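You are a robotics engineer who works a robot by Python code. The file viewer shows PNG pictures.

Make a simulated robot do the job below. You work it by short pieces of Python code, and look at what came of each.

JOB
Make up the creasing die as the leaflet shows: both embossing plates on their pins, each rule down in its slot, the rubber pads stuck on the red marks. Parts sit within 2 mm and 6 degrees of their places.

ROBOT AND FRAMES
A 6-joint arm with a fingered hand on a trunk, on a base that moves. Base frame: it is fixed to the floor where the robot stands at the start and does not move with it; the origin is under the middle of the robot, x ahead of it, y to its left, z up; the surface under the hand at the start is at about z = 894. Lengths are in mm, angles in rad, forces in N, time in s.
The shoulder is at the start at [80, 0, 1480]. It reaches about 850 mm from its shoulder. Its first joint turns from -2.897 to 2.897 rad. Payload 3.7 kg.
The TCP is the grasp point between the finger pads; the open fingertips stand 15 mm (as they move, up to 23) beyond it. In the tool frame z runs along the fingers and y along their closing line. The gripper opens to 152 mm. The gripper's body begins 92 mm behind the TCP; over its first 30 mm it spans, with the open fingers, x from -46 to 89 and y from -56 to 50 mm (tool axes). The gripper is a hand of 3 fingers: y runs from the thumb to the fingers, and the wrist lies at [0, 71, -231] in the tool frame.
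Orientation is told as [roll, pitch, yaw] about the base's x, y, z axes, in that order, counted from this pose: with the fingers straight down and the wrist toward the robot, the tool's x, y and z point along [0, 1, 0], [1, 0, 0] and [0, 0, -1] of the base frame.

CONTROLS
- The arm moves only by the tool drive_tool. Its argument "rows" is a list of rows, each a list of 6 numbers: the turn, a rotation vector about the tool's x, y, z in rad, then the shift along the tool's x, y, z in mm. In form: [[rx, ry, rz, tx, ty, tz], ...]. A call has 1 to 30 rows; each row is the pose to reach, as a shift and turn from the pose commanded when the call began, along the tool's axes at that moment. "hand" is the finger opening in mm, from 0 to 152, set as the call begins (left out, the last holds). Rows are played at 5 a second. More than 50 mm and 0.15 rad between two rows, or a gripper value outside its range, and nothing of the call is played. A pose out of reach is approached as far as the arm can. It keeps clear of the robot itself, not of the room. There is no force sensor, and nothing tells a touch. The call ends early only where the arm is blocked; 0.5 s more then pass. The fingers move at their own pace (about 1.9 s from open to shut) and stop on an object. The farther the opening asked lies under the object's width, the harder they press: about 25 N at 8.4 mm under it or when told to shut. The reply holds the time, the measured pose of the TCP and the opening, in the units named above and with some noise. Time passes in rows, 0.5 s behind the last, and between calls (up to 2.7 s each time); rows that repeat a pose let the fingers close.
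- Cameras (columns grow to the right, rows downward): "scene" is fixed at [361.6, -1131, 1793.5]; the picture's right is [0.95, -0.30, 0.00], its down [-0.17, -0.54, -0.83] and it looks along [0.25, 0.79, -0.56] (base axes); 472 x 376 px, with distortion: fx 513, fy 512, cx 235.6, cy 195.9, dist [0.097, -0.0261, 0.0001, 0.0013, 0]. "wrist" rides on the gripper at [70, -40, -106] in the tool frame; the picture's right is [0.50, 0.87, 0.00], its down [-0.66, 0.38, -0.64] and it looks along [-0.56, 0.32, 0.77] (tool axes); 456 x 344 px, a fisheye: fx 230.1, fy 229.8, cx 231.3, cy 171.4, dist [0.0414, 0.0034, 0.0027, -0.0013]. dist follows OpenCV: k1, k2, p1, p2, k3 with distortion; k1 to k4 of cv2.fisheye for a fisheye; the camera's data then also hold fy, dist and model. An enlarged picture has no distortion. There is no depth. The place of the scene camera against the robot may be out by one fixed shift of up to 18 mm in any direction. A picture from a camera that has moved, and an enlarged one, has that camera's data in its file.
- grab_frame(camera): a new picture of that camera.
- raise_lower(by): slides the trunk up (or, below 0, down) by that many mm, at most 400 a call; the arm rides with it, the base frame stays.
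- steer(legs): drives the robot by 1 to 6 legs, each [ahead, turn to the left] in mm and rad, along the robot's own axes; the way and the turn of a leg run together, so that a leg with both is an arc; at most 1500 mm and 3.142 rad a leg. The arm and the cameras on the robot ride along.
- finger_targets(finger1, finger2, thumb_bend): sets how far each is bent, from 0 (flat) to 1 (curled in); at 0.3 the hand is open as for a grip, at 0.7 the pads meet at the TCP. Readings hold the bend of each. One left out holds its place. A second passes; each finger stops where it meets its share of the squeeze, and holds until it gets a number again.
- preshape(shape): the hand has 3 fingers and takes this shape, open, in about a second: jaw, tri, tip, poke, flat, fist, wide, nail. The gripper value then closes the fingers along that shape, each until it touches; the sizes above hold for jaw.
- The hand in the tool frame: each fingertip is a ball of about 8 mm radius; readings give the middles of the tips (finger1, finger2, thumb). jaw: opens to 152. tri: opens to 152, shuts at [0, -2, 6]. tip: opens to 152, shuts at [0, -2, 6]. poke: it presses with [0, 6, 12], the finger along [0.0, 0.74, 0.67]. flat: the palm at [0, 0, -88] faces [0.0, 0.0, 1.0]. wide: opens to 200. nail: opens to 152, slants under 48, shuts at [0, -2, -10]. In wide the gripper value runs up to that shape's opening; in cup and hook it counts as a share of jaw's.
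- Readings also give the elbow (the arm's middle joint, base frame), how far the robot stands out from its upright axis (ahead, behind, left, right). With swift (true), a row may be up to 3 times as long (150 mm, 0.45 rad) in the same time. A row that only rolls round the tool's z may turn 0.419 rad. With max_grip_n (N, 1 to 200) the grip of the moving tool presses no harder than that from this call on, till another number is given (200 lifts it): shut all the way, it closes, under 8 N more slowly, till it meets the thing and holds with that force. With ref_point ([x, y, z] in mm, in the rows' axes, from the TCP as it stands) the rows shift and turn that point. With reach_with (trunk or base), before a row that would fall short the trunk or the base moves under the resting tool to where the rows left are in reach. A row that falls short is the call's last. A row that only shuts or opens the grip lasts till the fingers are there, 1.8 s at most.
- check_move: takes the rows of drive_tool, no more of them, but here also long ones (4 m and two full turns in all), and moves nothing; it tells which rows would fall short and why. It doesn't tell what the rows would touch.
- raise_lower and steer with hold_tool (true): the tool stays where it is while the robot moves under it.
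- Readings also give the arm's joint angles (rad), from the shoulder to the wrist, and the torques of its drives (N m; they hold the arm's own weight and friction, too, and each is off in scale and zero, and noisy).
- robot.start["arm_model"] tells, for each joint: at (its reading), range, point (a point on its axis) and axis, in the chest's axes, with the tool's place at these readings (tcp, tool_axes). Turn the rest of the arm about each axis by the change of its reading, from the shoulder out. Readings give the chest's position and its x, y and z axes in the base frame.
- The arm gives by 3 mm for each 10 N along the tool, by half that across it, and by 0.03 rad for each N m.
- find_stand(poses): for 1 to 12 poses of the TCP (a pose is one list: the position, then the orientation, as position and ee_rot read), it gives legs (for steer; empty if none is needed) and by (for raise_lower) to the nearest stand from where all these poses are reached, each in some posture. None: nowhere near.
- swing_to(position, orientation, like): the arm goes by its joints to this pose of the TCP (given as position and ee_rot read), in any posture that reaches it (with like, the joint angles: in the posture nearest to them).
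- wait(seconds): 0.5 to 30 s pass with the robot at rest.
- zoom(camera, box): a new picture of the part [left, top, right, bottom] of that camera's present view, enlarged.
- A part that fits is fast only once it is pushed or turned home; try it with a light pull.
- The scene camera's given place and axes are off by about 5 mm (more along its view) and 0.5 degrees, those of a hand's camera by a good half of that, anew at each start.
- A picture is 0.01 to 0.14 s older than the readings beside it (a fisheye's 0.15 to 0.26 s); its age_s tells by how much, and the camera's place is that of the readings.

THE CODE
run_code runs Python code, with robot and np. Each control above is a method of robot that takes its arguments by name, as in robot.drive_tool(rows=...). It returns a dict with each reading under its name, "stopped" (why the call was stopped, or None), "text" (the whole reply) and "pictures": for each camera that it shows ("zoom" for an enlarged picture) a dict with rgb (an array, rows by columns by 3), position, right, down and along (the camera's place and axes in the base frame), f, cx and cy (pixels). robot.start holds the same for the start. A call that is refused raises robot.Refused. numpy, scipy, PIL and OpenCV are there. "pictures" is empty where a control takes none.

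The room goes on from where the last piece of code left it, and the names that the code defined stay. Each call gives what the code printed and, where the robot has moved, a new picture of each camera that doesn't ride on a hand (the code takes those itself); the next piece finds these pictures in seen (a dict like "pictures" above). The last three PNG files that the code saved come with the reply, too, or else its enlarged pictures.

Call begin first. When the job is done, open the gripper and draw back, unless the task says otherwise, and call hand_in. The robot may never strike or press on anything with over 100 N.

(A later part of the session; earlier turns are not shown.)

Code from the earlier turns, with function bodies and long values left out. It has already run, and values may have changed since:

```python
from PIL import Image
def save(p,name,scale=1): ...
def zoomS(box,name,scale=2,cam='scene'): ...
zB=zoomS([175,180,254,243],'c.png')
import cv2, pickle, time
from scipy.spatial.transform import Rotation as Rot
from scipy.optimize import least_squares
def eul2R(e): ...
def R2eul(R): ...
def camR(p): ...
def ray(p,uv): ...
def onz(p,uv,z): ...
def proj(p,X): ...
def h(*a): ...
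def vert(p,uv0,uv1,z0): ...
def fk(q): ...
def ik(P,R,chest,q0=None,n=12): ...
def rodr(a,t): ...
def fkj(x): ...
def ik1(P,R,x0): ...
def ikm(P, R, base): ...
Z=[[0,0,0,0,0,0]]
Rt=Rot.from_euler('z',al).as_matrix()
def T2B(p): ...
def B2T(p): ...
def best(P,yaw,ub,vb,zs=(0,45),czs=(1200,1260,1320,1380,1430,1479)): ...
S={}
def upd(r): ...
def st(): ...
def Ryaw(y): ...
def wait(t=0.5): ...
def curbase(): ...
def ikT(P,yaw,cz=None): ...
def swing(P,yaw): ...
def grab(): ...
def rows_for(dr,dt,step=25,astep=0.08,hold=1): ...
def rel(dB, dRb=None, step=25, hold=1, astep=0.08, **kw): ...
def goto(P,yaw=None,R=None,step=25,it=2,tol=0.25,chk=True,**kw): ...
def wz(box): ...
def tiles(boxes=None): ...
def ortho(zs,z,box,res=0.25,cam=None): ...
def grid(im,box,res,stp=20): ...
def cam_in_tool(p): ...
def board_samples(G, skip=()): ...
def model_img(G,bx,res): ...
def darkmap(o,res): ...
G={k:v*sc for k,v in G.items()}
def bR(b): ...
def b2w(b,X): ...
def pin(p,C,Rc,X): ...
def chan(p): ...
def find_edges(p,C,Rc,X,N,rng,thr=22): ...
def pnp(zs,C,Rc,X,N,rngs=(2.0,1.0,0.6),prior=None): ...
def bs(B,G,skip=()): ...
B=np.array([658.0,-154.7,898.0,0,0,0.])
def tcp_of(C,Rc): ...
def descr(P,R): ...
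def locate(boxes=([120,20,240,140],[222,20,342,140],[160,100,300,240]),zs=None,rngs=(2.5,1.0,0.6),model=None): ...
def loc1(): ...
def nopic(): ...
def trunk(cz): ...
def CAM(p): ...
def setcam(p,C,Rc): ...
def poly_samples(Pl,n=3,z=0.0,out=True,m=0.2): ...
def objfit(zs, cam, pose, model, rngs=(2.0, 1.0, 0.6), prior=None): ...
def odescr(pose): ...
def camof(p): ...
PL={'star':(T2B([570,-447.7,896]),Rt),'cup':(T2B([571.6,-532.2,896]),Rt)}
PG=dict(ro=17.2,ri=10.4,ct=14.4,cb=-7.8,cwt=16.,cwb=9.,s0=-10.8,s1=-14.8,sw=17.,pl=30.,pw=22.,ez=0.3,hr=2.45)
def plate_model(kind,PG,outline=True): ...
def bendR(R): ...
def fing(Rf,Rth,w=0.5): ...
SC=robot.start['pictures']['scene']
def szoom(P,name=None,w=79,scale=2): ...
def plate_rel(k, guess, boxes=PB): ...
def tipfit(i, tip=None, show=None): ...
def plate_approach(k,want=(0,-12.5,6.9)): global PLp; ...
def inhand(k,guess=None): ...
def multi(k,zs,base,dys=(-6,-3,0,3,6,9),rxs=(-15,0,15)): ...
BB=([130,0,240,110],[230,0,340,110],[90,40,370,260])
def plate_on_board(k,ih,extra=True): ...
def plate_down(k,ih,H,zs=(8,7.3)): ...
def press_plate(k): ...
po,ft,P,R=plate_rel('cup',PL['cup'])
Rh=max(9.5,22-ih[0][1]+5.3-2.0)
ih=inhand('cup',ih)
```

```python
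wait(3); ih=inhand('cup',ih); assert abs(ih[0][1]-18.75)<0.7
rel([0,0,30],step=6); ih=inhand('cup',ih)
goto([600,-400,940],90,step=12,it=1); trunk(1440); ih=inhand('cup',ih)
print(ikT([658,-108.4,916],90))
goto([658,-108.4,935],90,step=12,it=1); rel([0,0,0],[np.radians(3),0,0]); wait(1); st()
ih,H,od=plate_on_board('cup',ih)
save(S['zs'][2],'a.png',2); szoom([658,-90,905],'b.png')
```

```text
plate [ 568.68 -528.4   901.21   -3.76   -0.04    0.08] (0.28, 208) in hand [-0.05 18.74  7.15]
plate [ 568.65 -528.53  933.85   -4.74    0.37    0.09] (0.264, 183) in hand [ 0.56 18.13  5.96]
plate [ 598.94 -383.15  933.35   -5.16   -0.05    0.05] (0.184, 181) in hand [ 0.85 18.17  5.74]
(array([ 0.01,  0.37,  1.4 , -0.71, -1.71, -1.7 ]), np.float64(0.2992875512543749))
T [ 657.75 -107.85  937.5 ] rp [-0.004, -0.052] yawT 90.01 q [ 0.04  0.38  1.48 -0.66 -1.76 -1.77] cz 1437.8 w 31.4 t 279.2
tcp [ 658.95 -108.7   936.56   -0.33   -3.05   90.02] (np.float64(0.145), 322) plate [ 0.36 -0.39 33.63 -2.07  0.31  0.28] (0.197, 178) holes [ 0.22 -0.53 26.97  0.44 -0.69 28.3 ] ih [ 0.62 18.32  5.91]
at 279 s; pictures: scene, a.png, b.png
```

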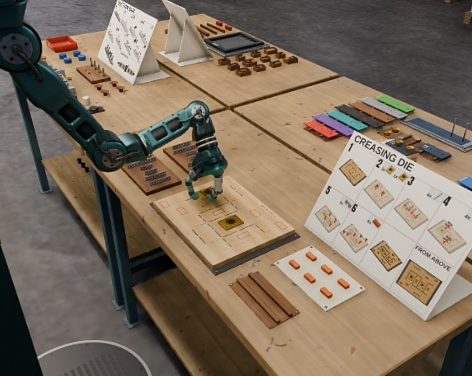

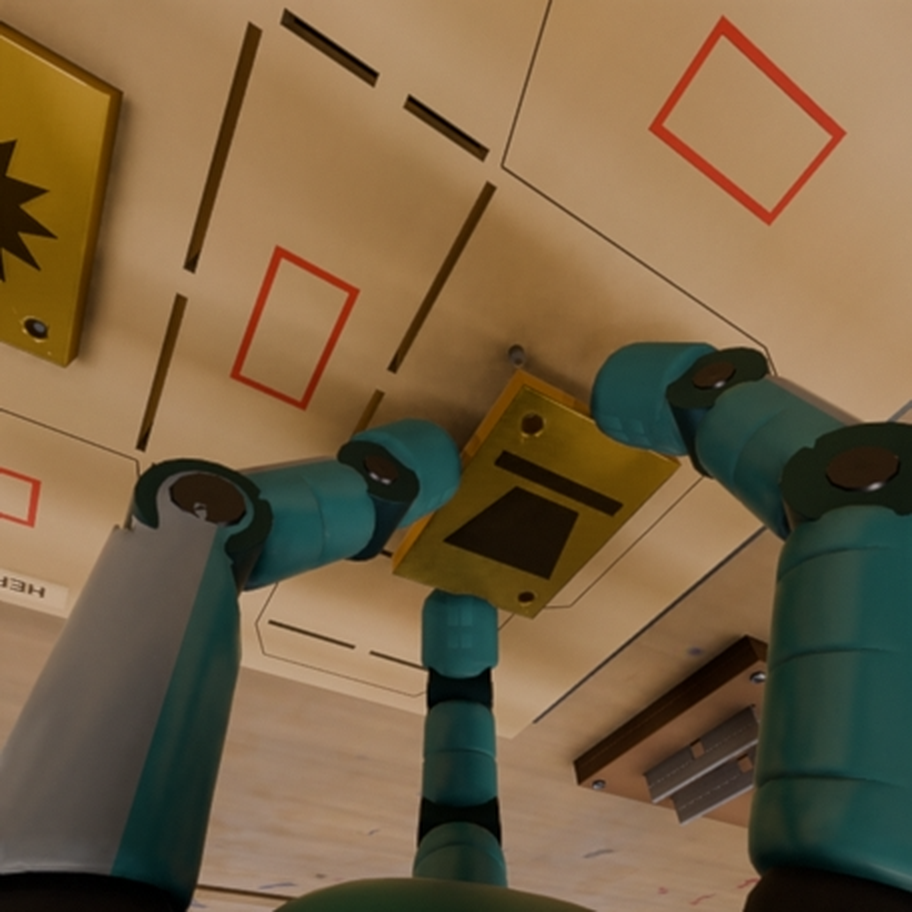

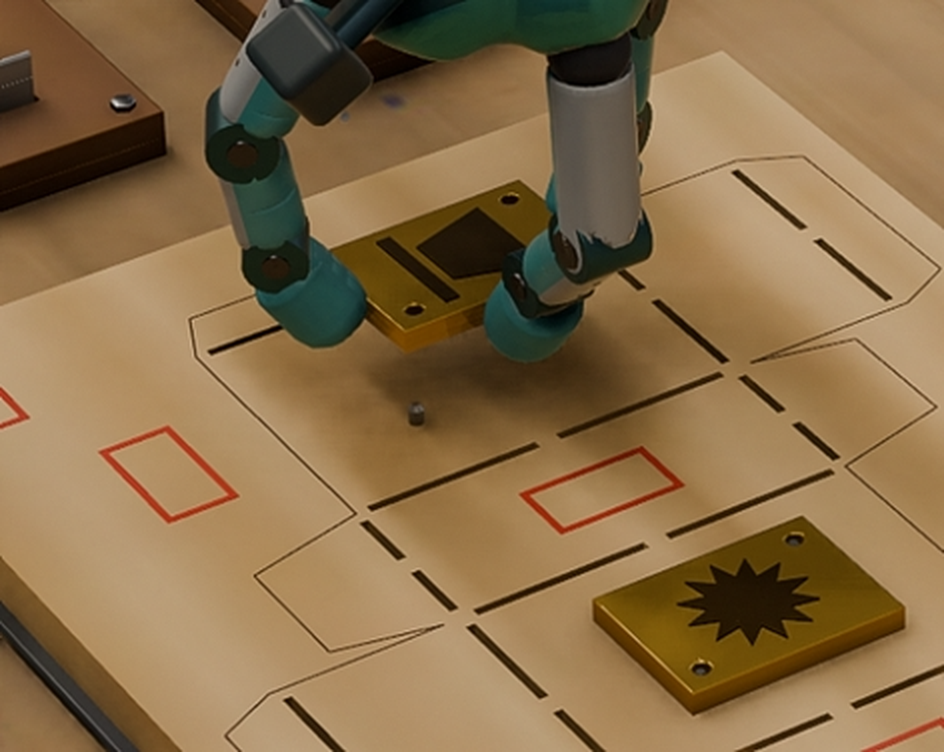

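```python
zs=[szoom(P) for P in ([620,-80,898],[720,-120,898],[600,-220,898],[720,-260,898])]
X,N=bs(B,G)
# coarse start: shift from the first picture's known slot ends
obs=h([127,245],[470,121],[287,401],[637,268],[574,681],[937,530]); Xo=b2w(B,[[-51.3,105,0],[51.3,105,0],[-51.3,25,0],[51.3,25,0],[-51.3,-105,0],[51.3,-105,0]])
o=least_squares(lambda x:np.r_[(pin(zB,zB['position']+x,camR(zB),Xo)-obs).ravel(),x*0.02],np.zeros(3)); print(o.x,np.abs(o.fun).max())
SCC,SCR,E,m,n=pnp(zs+[zB],zB['position']+o.x,camR(zB),X,N,rngs=(2,1,0.8),prior=0.01); print(SCC-zB['position'],m,n)
def szoom(P,name=None,w=79,scale=2):
    q=setcam(SC,SCC,SCR); c=proj(q,T2B(P))[0]; hh=int(w*0.8); b=[int(c[0]-w/2),int(c[1]-hh/2)]
    z=robot.zoom(camera='scene',box=[b[0],b[1],b[0]+w,b[1]+hh])['pictures']['zoom']
    if name: save(z,name,scale)
    return z
def jointfit(items,pose,model,rngs=(1.5,1.0,0.6),prior=0.02):
    # items: (picture, C, Rc, weight)
    t,Ro=pose; X,N=model
    for rng in rngs:
        E=[find_edges(p,Ro.T@(C-t),Ro.T@Rc,X,N,rng,thr=10) for p,C,Rc,w in items]
        def f(x):
            R2=Rot.from_rotvec(x[3:]/30).as_matrix()@Ro; W=X@R2.T+t+x[:3]
            r=[w*((pin(p,C,Rc,W[e[:,0].astype(int)])-e[:,1:3])*e[:,3:5]).sum(1) for (p,C,Rc,w),e in zip(items,E) if len(e)]
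            return np.concatenate(r+[x*prior])
        o=least_squares(f,np.zeros(6),loss='cauchy',f_scale=0.6*rng); t=t+o.x[:3]; Ro=Rot.from_rotvec(o.x[3:]/30).as_matrix()@Ro
    return (t,Ro),(round(float(np.median(np.abs(o.fun))),3),[len(e) for e in E]),E
def overlay(p,C,Rc,W,scale=2,col=(0,255,255),E=None):
    im=cv2.resize(np.asarray(p['rgb'],np.uint8),None,fx=scale,fy=scale,interpolation=cv2.INTER_CUBIC)
    for u in (pin(p,C,Rc,W)+0.5)*scale-0.5:
        if np.all(np.abs(u)<5000): cv2.circle(im,(int(round(u[0])),int(round(u[1]))),1,col,-1)
    return im
def plate_on_board(k,ih):
    d=locate(BB); f0=S['fit']; P,R=S['vP'],S['vR']; g=(P+R@ih[0],R@ih[1])
    zp=wz([180,100,320,240]); zc=szoom(B2T(g[0])); mod=plate_model(k,PG)
    po,ft,E=jointfit([(zp,S['C'],S['Rc'],1),(zc,SCC,SCR,2)],g,mod)
    W=mod[0]@po[1].T+po[0]; Image.fromarray(overlay(zp,S['C'],S['Rc'],W)).save('a.png'); Image.fromarray(overlay(zc,SCC,SCR,W)).save('b.png')
    ih=(R.T@(po[0]-P),R.T@po[1]); tgt=B[:3]+[0,65 if k=='cup' else -65,0]
    H=np.array([B2T(po[0]+po[1]@[23*s,15*s,-6])-tgt-[23*s,15*s,0] for s in (1,-1)])
    print('tcp',d,f0,'plate',odescr(po)-np.r_[tgt,0,0,0],ft,'holes',H.ravel(),'ih',ih[0]); return ih,H,odescr(po)
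ih,H,od=plate_on_board('cup',ih)
ih,H,od=plate_on_board('cup',ih)
```

```text
[ -0.17  -4.87 -15.53] 0.8775242221534967
[ 3.14 -1.23 -9.83] 0.09986295624687712 1578
tcp [ 658.95 -108.7   936.56   -0.33   -3.05   90.02] (np.float64(0.147), 323) plate [ 0.68  0.09 32.78 -1.48 -0.46  0.22] (0.324, [92, 55]) holes [ 0.65  0.   26.58  0.81 -0.12 26.99] ih [ 0.3  18.76  6.79]
tcp [ 658.95 -108.7   936.56   -0.33   -3.06   90.02] (np.float64(0.144), 323) plate [ 0.69  0.07 32.8  -1.49 -0.65  0.11] (0.268, [91, 81]) holes [ 0.71 -0.06 26.67  0.8  -0.1  26.94] ih [ 0.3  18.74  6.77]
at 279 s; pictures: a.png, b.png
```

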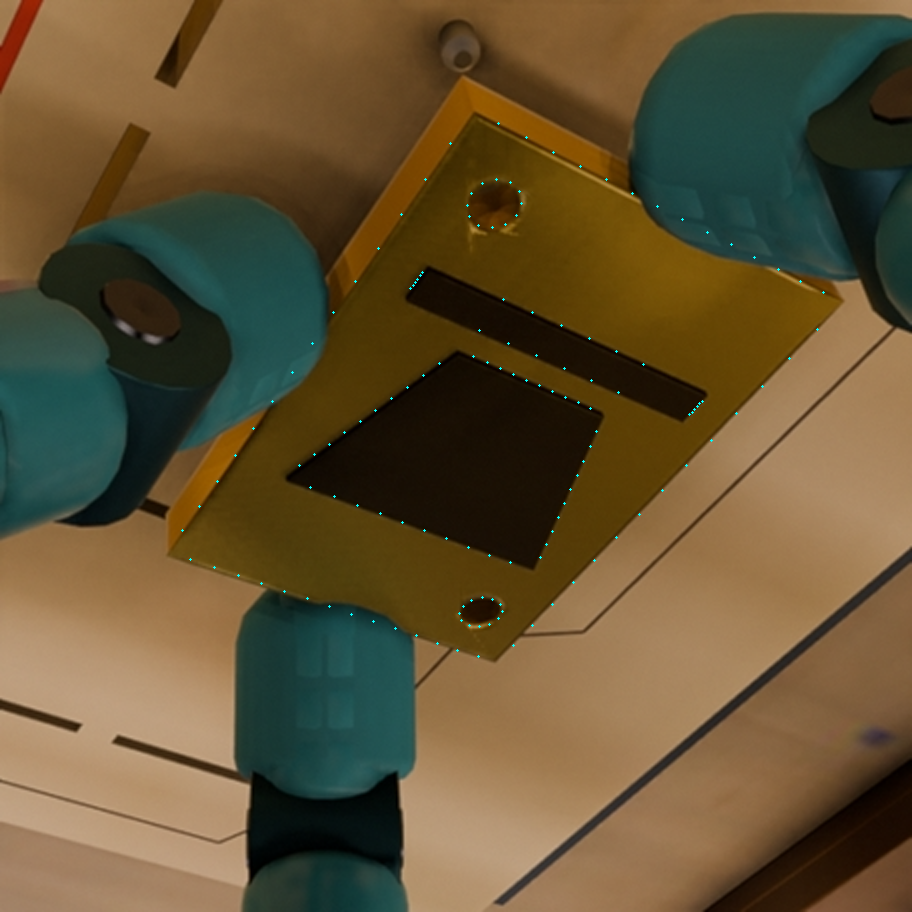

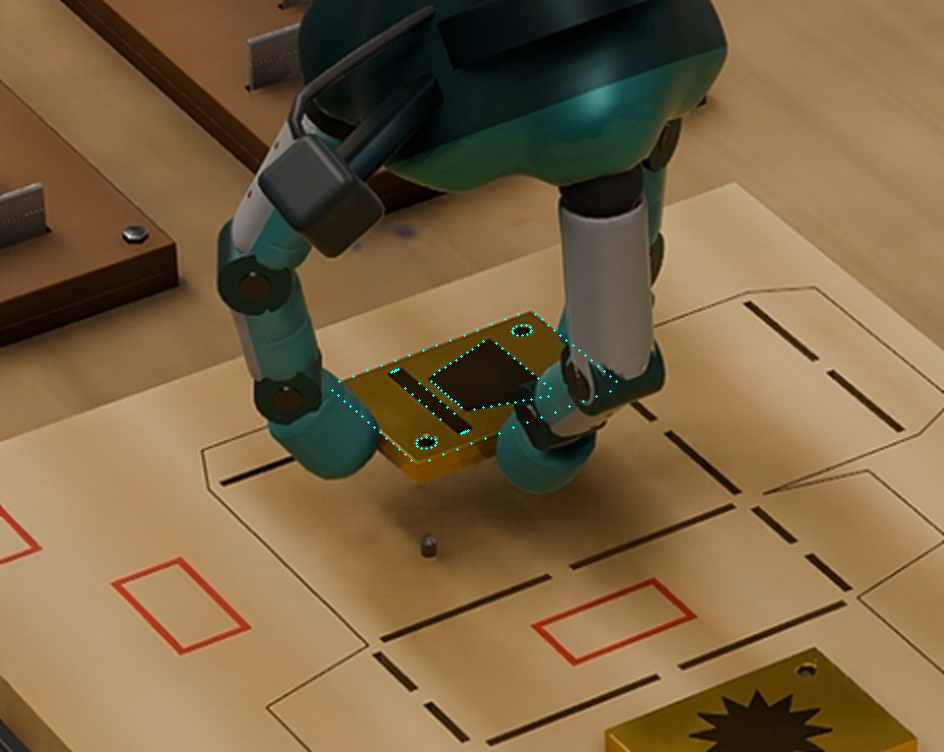

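```python
ih,H=plate_down('cup',ih,H)
for i in range(3):
    rel([0,0,-1.5],hold=3); ih,H,od=plate_on_board('cup',ih)
```

```text
tcp [ 657.36 -108.72  916.69   -0.3    -3.11   90.03] (np.float64(0.13), 320) plate [-0.97 -0.04 13.1  -1.57 -0.4   0.22] (0.337, [95, 96]) holes [-1.   -0.13  6.86 -0.86 -0.26  7.36] ih [ 0.35 18.65  6.61]
tcp [ 659.32 -108.54  917.39   -0.34   -3.1    90.02] (np.float64(0.136), 319) plate [ 1.1   0.29 13.6  -1.51 -0.37  0.2 ] (0.368, [95, 97]) holes [1.08 0.2  7.36 1.2  0.07 7.85] ih [ 0.25 18.79  6.82]
tcp [ 657.59 -108.87  917.69   -0.32   -3.09   90.04] (np.float64(0.13), 321) plate [-0.51  0.07 13.72 -1.44 -0.29  0.23] (0.323, [95, 97]) holes [-0.55 -0.01  7.46 -0.41 -0.16  7.99] ih [ 0.13 18.88  7.  ]
tcp [ 658.   -108.85  915.32   -0.33   -3.11   90.03] (np.float64(0.129), 318) plate [-0.21 -0.   11.51 -1.51 -0.55  0.12] (0.337, [96, 86]) holes [-0.19 -0.13  5.34 -0.11 -0.19  5.7 ] ih [ 0.24 18.8   6.84]
tcp [ 657.43 -108.49  915.18   -0.28   -3.12   90.04] (np.float64(0.132), 319) plate [-0.67  0.4  11.33 -1.47 -0.46  0.2 ] (0.306, [96, 87]) holes [-0.68  0.31  5.14 -0.57  0.18  5.55] ih [ 0.13 18.84  6.88]
tcp [ 657.68 -108.28  915.11   -0.23   -3.17   90.05] (np.float64(0.131), 315) plate [-1.11 -0.74 12.09  1.51 -0.41 -0.09] (0.352, [95, 99]) holes [-1.05 -0.64  6.66 -1.08 -0.53  5.55] ih [ 0.79 17.53  5.99]
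at 286 s; pictures: scene, a.png, b.png
```

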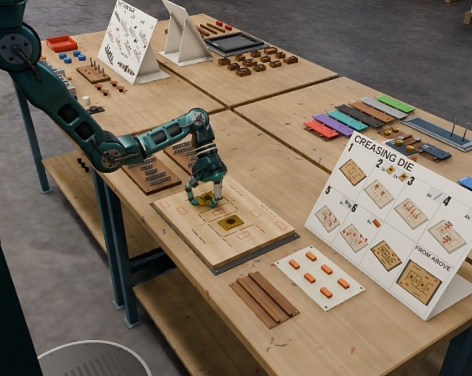

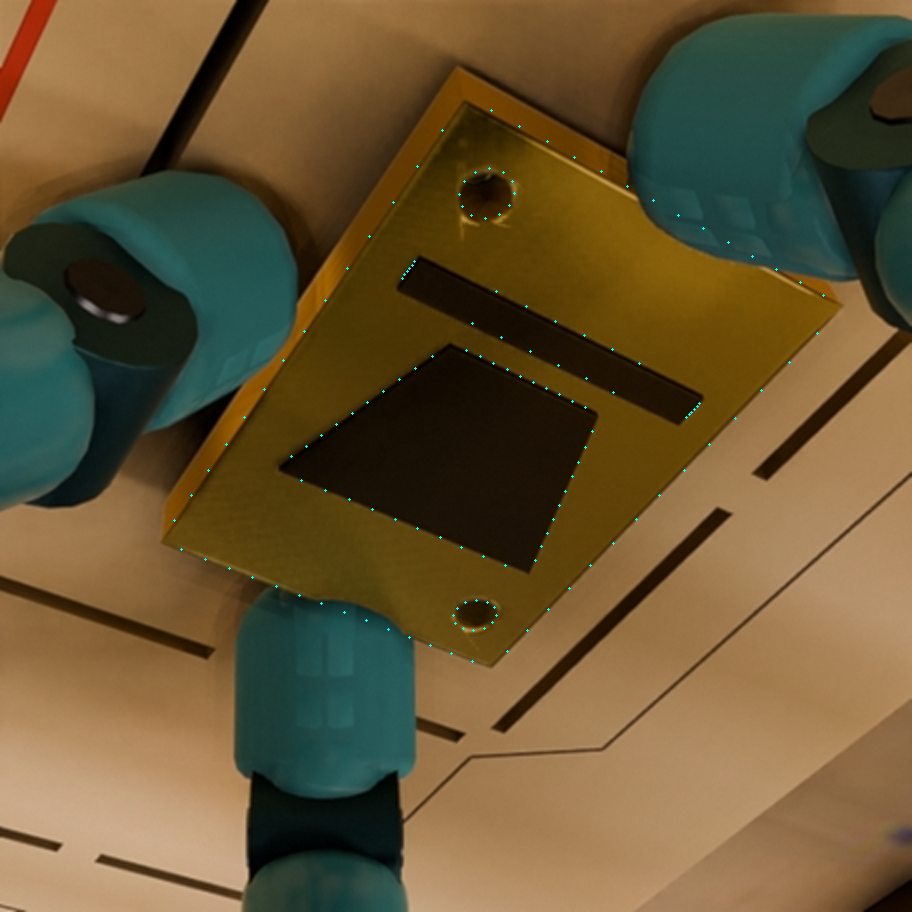

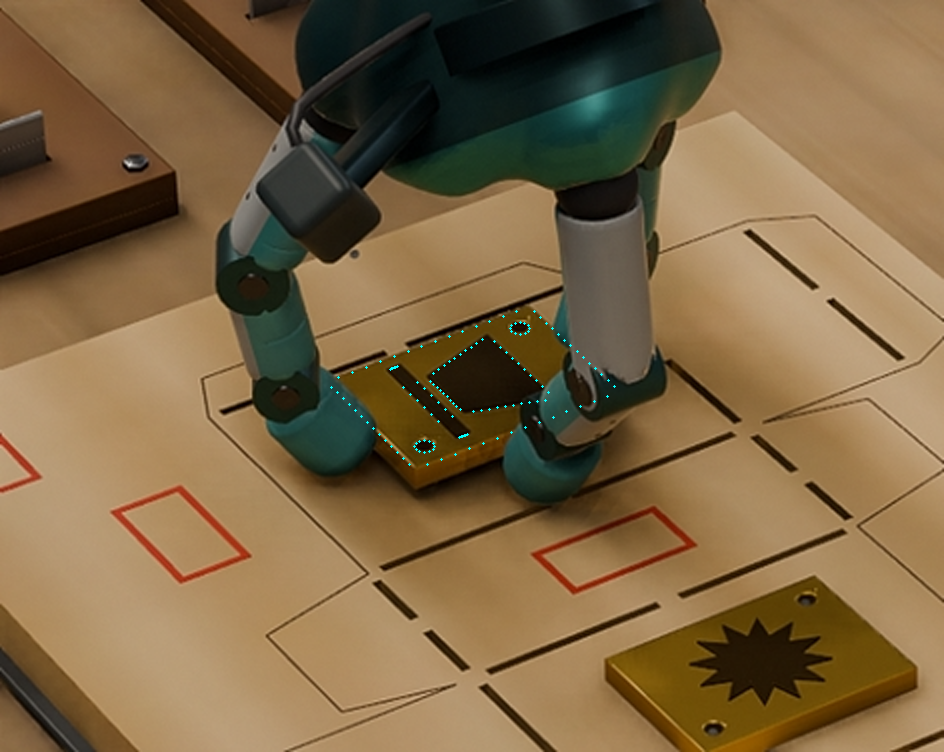

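```python
ih,H,od=plate_on_board('cup',(ih[0]+[-0.5,0.6,1.2],ih[1]))
ih,H,od=plate_on_board('cup',ih)
if np.abs(H[:,:2]).max()<1.0:
    fing(48,19,1.5); rel([0,0,5],hold=2)
    d=locate(BB); P,R=S['vP'],S['vR']
    ih2,H,od=plate_on_board('cup',(R.T@(T2B(B[:3]+[0,65,6])-P),R.T@Rt))
```

```text
tcp [ 657.68 -108.28  915.11   -0.23   -3.17   90.05] (np.float64(0.133), 315) plate [-1.11 -0.75 12.1   1.5  -0.4  -0.09] (0.364, [94, 98]) holes [-1.06 -0.64  6.66 -1.08 -0.54  5.55] ih [ 0.8  17.52  5.98]
tcp [ 657.68 -108.28  915.11   -0.23   -3.17   90.06] (np.float64(0.134), 315) plate [-0.94 -0.76 12.14  1.83  0.51  0.3 ] (0.494, [96, 74]) holes [-1.08 -0.46  6.43 -0.91 -0.68  5.88] ih [ 0.62 17.51  5.94]
at 286 s; pictures: a.png, b.png
```

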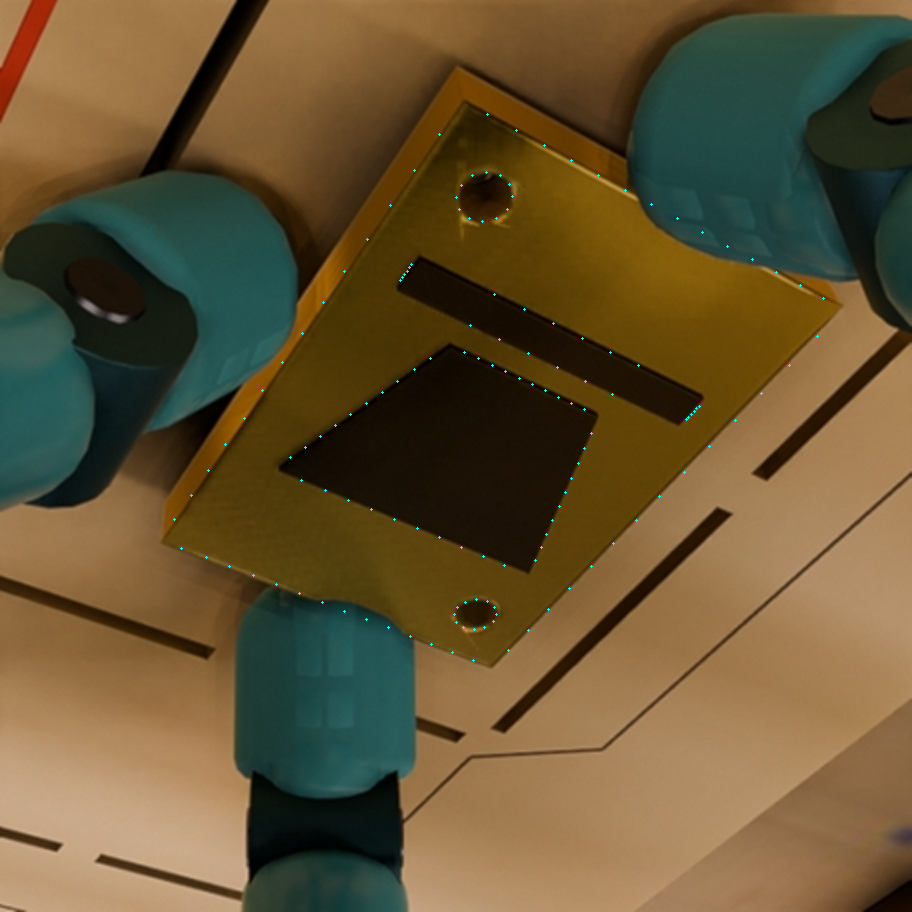

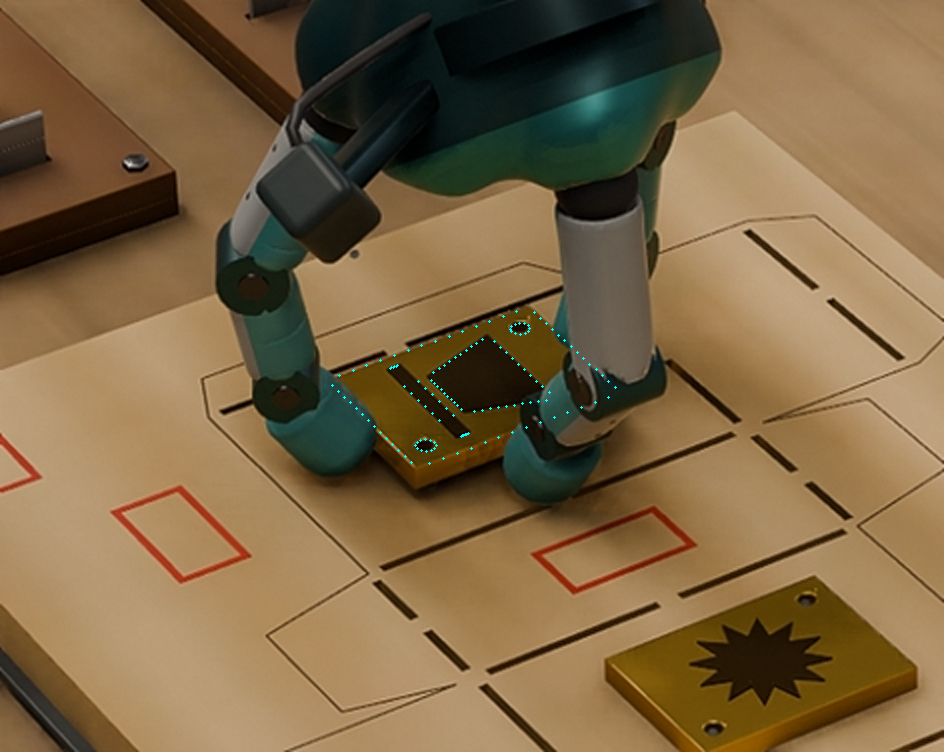

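```python
fing(48,19,1.5); rel([0,0,6],hold=2)
d=locate(BB); P,R=S['vP'],S['vR']
ih2,H,od=plate_on_board('cup',(R.T@(T2B(B[:3]+[0,65,6])-P),R.T@Rt))
```

```text
tips [[41.5, 24.3, 7.2], [-41.8, 23.1, 6.8], [-0.4, -18.7, 7.8]] [0.49, 0.49, 0.66]
tcp [ 657.56 -108.74  917.45   -0.29   -3.14   90.08] (np.float64(0.135), 316) plate [-0.04 -0.1   6.04  1.    0.02 -0.24] (0.352, [113, 94]) holes [ 0.02 -0.09  0.3  -0.11  0.1  -0.21] ih [-0.35 18.18 14.43]
at 289 s; pictures: scene, a.png, b.png
```

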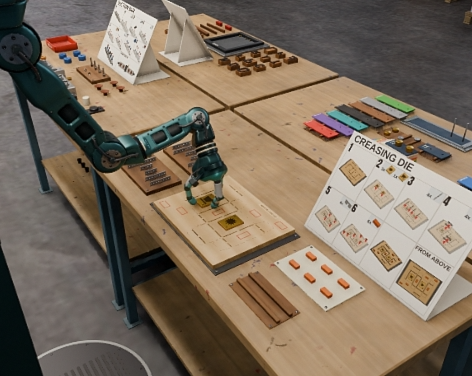

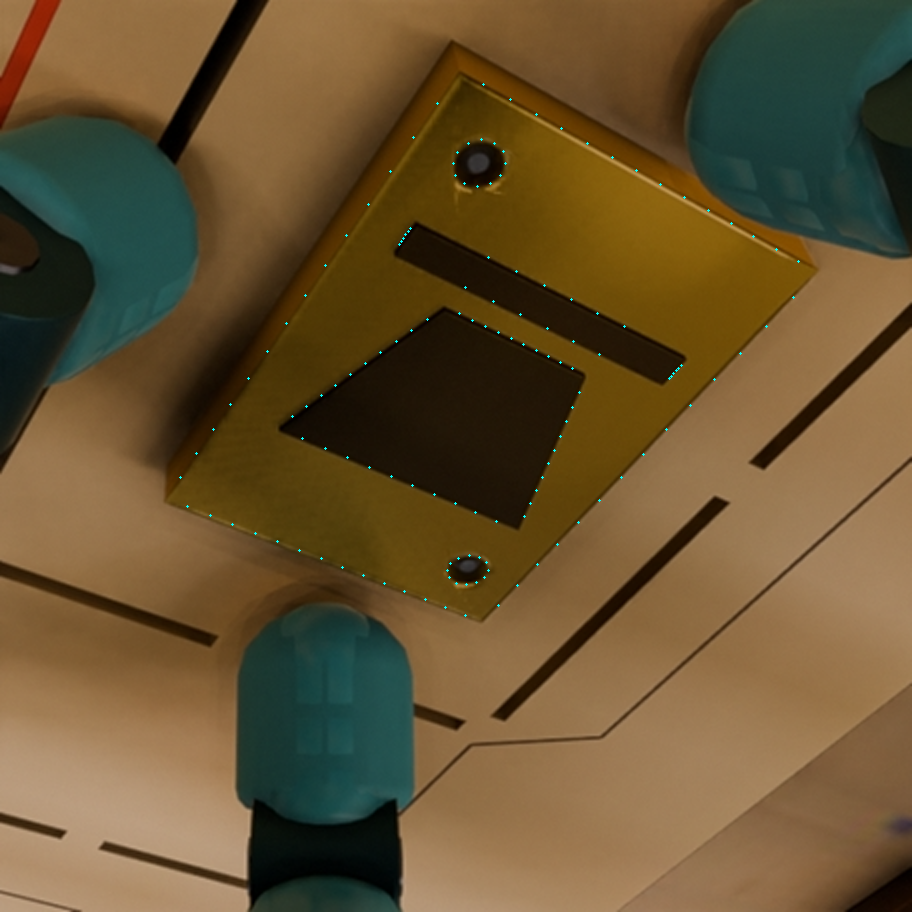

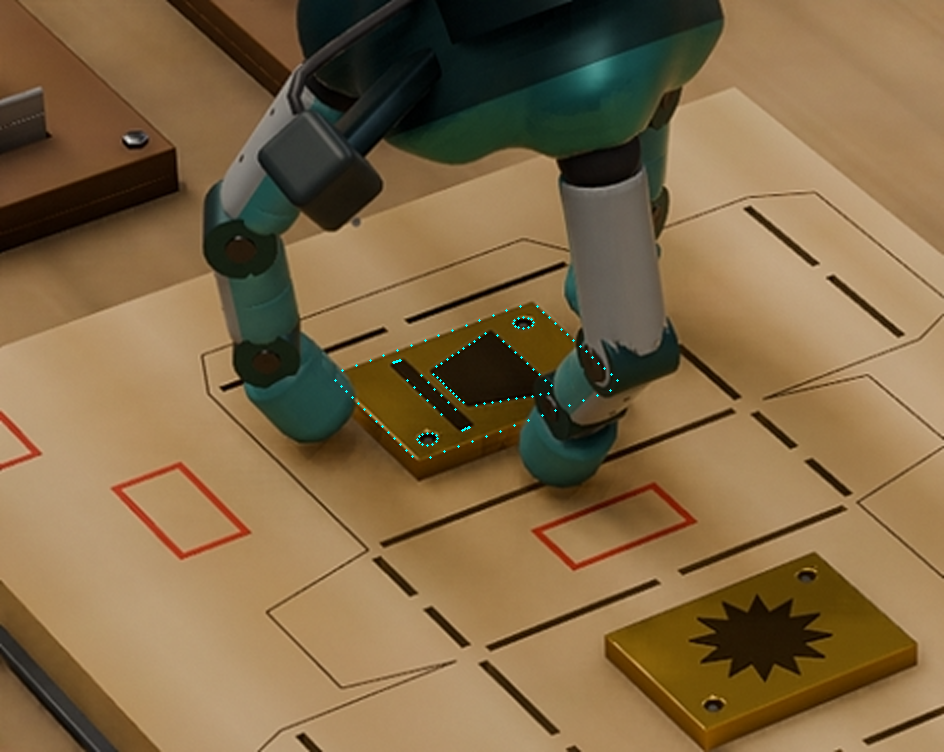

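```python
rel([0,0,6],[-np.radians(3),0,0])
press_plate('cup')
goto([660,-80,1000],90,it=1,hand=152); trunk(1479)
goto([660,-60,1050],100,it=1); st()
swing([640,150,1050],255); wait(); st()
rv=[]
for P,yaw in [([620,170,1000],270),([600,240,980],260),([600,130,970],240),([690,170,1030],240)]:
    print(ikT(P,yaw)); goto(P,yaw,it=1); wait(1.0); st(); rv.append(tiles())
bx=[510,850,50,310]
Image.fromarray(grid(ortho(rv[0],894,bx,0.33,CAM),bx,0.33,20)).save('a.png')
Image.fromarray(grid(ortho(rv[3],894,bx,0.33,CAM),bx,0.33,20)).save('b.png')
save(rv[2][1],'c.png',2)
```

```text
[659.13 -89.79 924.05  -0.3   -0.11  90.04] [-0.44, 13.77, 1.3, 7.4, -0.71, 0.06, 0.04]
cmd 921.5 [658.43 -89.01 921.61  -0.29  -0.13  90.04] [0.23, 14.07, 0.85, 7.14, -0.71, -0.11, -0.07]
cmd 919.5 [658.62 -88.87 920.79  -0.36  -0.12  90.06] [0.56, 12.34, 1.74, 5.61, -0.32, 0.18, -0.11]
cmd 917.5 [658.67 -88.97 920.99  -0.39  -0.01  90.02] [-0.3, 11.39, 1.4, 5.18, -0.2, 0.16, 0.04]
T [ 660.09  -59.11 1051.6 ] rp [0.002, 0.003] yawT 99.93 q [-0.11  0.41  1.7  -0.76 -1.93 -1.98] cz 1477.7 w 150.5 t 303.3
ik [-0.29  0.37  1.75  0.58 -1.69  2.32] 0.3197701261205981
T [ 640.88  149.96 1051.1 ] rp [0.001, -0.001] yawT 255.26 q [-0.29  0.38  1.75  0.59 -1.69  2.32] cz 1477.7 w 150.5 t 309.0
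(array([-0.34,  0.34,  1.61,  0.66, -1.66,  2.06]), np.float64(0.34979602593460113))
T [619.19 170.04 998.9 ] rp [0.001, -0.002] yawT 269.42 q [-0.34  0.33  1.62  0.65 -1.66  2.07] cz 1477.7 w 150.5 t 311.3
(array([-0.53,  0.32,  1.55,  0.52, -1.4 ,  2.31]), np.float64(0.6026975997282322))
T [599.96 239.26 979.  ] rp [0.001, -0.001] yawT 260.42 q [-0.53  0.33  1.55  0.53 -1.41  2.3 ] cz 1477.7 w 150.5 t 313.4
(array([-0.3 ,  0.14,  1.78,  0.46, -1.39,  2.43]), np.float64(0.5690655681245609))
T [598.94 130.88 972.  ] rp [-0.006, 0.003] yawT 239.97 q [-0.3   0.14  1.78  0.46 -1.39  2.44] cz 1477.7 w 150.5 t 316.0
(array([-0.33,  0.46,  1.52,  0.44, -1.43,  2.48]), np.float64(0.5175541017120437))
T [ 690.8  169.9 1029.3] rp [0.001, 0.002] yawT 239.91 q [-0.33  0.46  1.51  0.44 -1.43  2.48] cz 1477.7 w 150.5 t 318.5
at 318 s; pictures: scene, a.png, b.png, c.png
```

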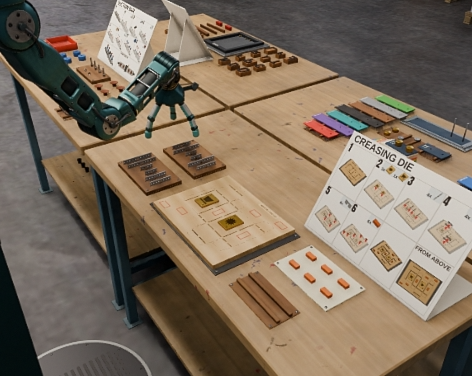

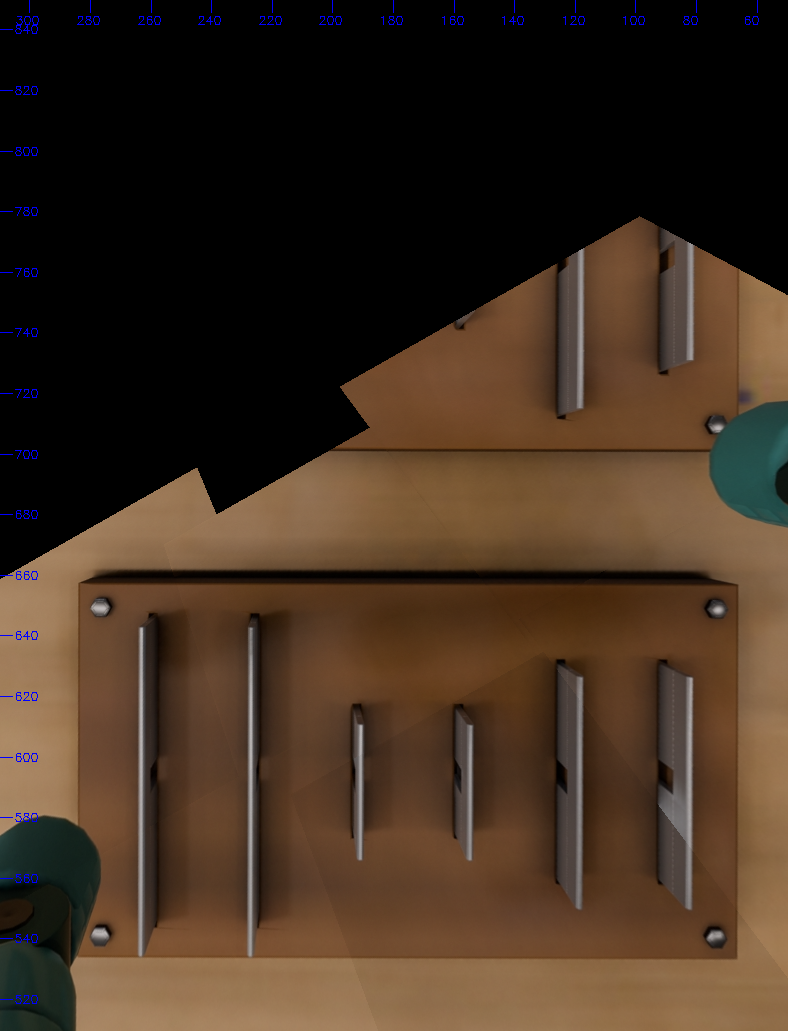

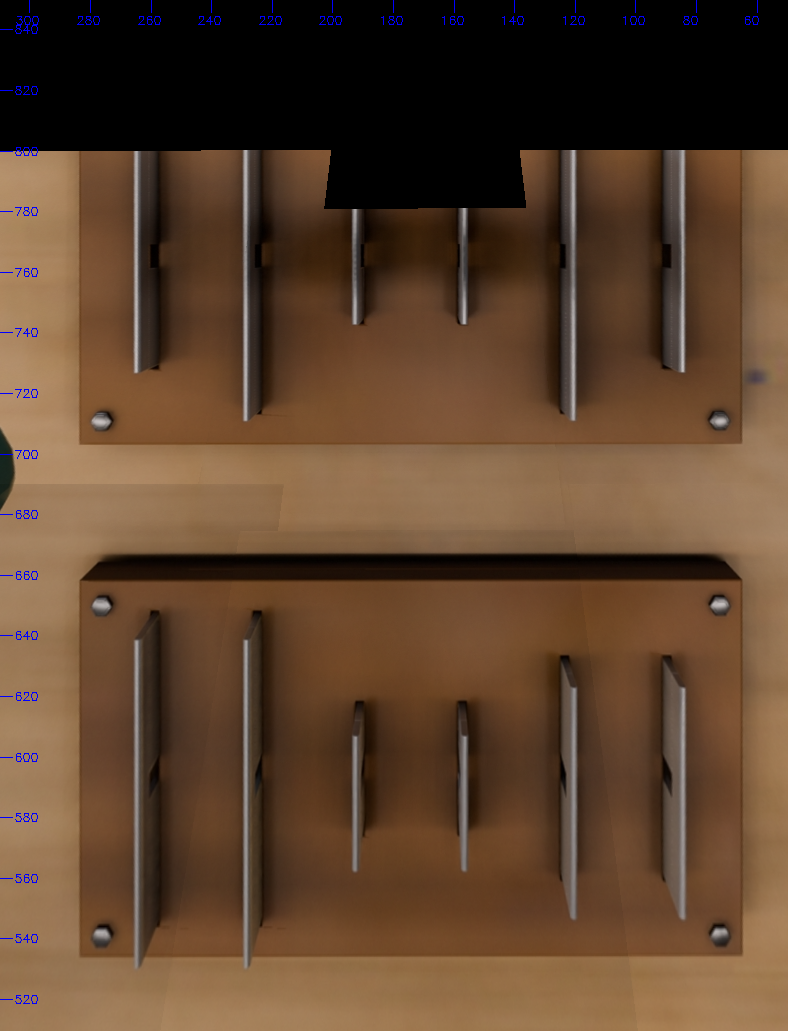

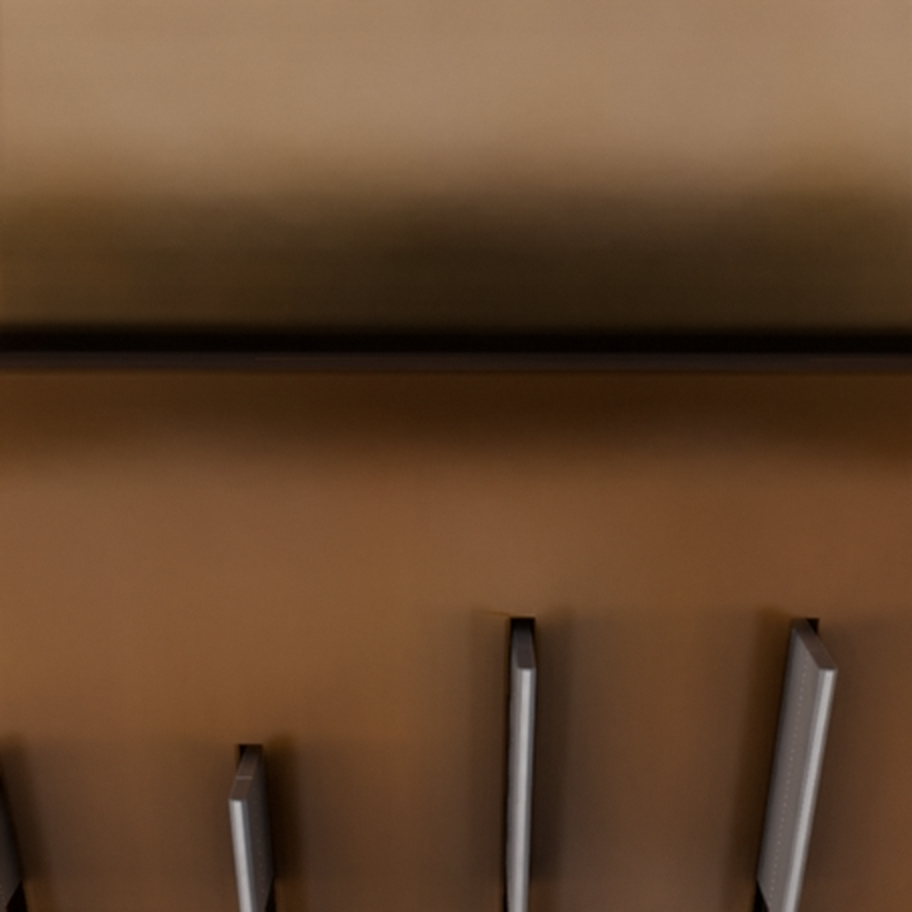

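```python
for k in ('L1','L2','L3','L4'):
    P=[B[0]+G[k+'u'],B[1]+G[k+'v']-3]
    print(k,[(cz,[round(float(ikT([*P,z],270,cz)[1]),2) for z in (915,930,950)]) for cz in (1479,1440,1400)])
for P in ([765,123],[765,225],[596,225],[596,259]):
    print(P,[(cz,[round(float(ikT([*P,z],270,cz)[1]),2) for z in (912,950)]) for cz in (1479,1400,1340)])
goto([596,222.5,945],270,it=1,hand=24); wait(1.5); st(); print(S['r']['fingertips'])
z1=wz([150,40,310,200]); save(z1,'a.png',2)
z2=wz([215,50,291,126]); save(z2,'b.png',2)
z3=szoom([596,225,905],'c.png')
```

```text
L1 [(1479, [0.29, 0.25, 0.19]), (1440, [0.18, 0.13, 0.08]), (1400, [0.07, 0.03, -0.02])]
L2 [(1479, [0.23, 0.18, 0.12]), (1440, [0.11, 0.06, 0.01]), (1400, [-0.01, -0.04, -0.09])]
L3 [(1479, [0.24, 0.18, 0.11]), (1440, [0.09, 0.05, -0.01]), (1400, [-0.03, -0.07, -0.12])]
L4 [(1479, [-9.0, 0.32, 0.19]), (1440, [0.17, 0.1, 0.03]), (1400, [0.01, -0.04, -0.1])]
[765, 123] [(1479, [-9.0, -9.0]), (1400, [0.58, 0.45]), (1340, [0.39, 0.29])]
[765, 225] [(1479, [-9.0, -9.0]), (1400, [-9.0, 0.54]), (1340, [0.61, 0.49])]
[596, 225] [(1479, [0.7, 0.58]), (1400, [0.46, 0.35]), (1340, [0.29, 0.19])]
[596, 259] [(1479, [0.77, 0.65]), (1400, [0.52, 0.41]), (1340, [0.35, 0.25])]
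T [596.06 222.58 944.8 ] rp [-0.005, 0.001] yawT 270.10 q [-0.47  0.31  1.44  0.62 -1.42  2.05] cz 1477.7 w 24.1 t 322.2
[[17.8, 9.4, 5.9], [-17.4, 9.8, 5.4], [-0.4, -20.7, 5.8]]
at 322 s; pictures: scene, a.png, b.png, c.png
```

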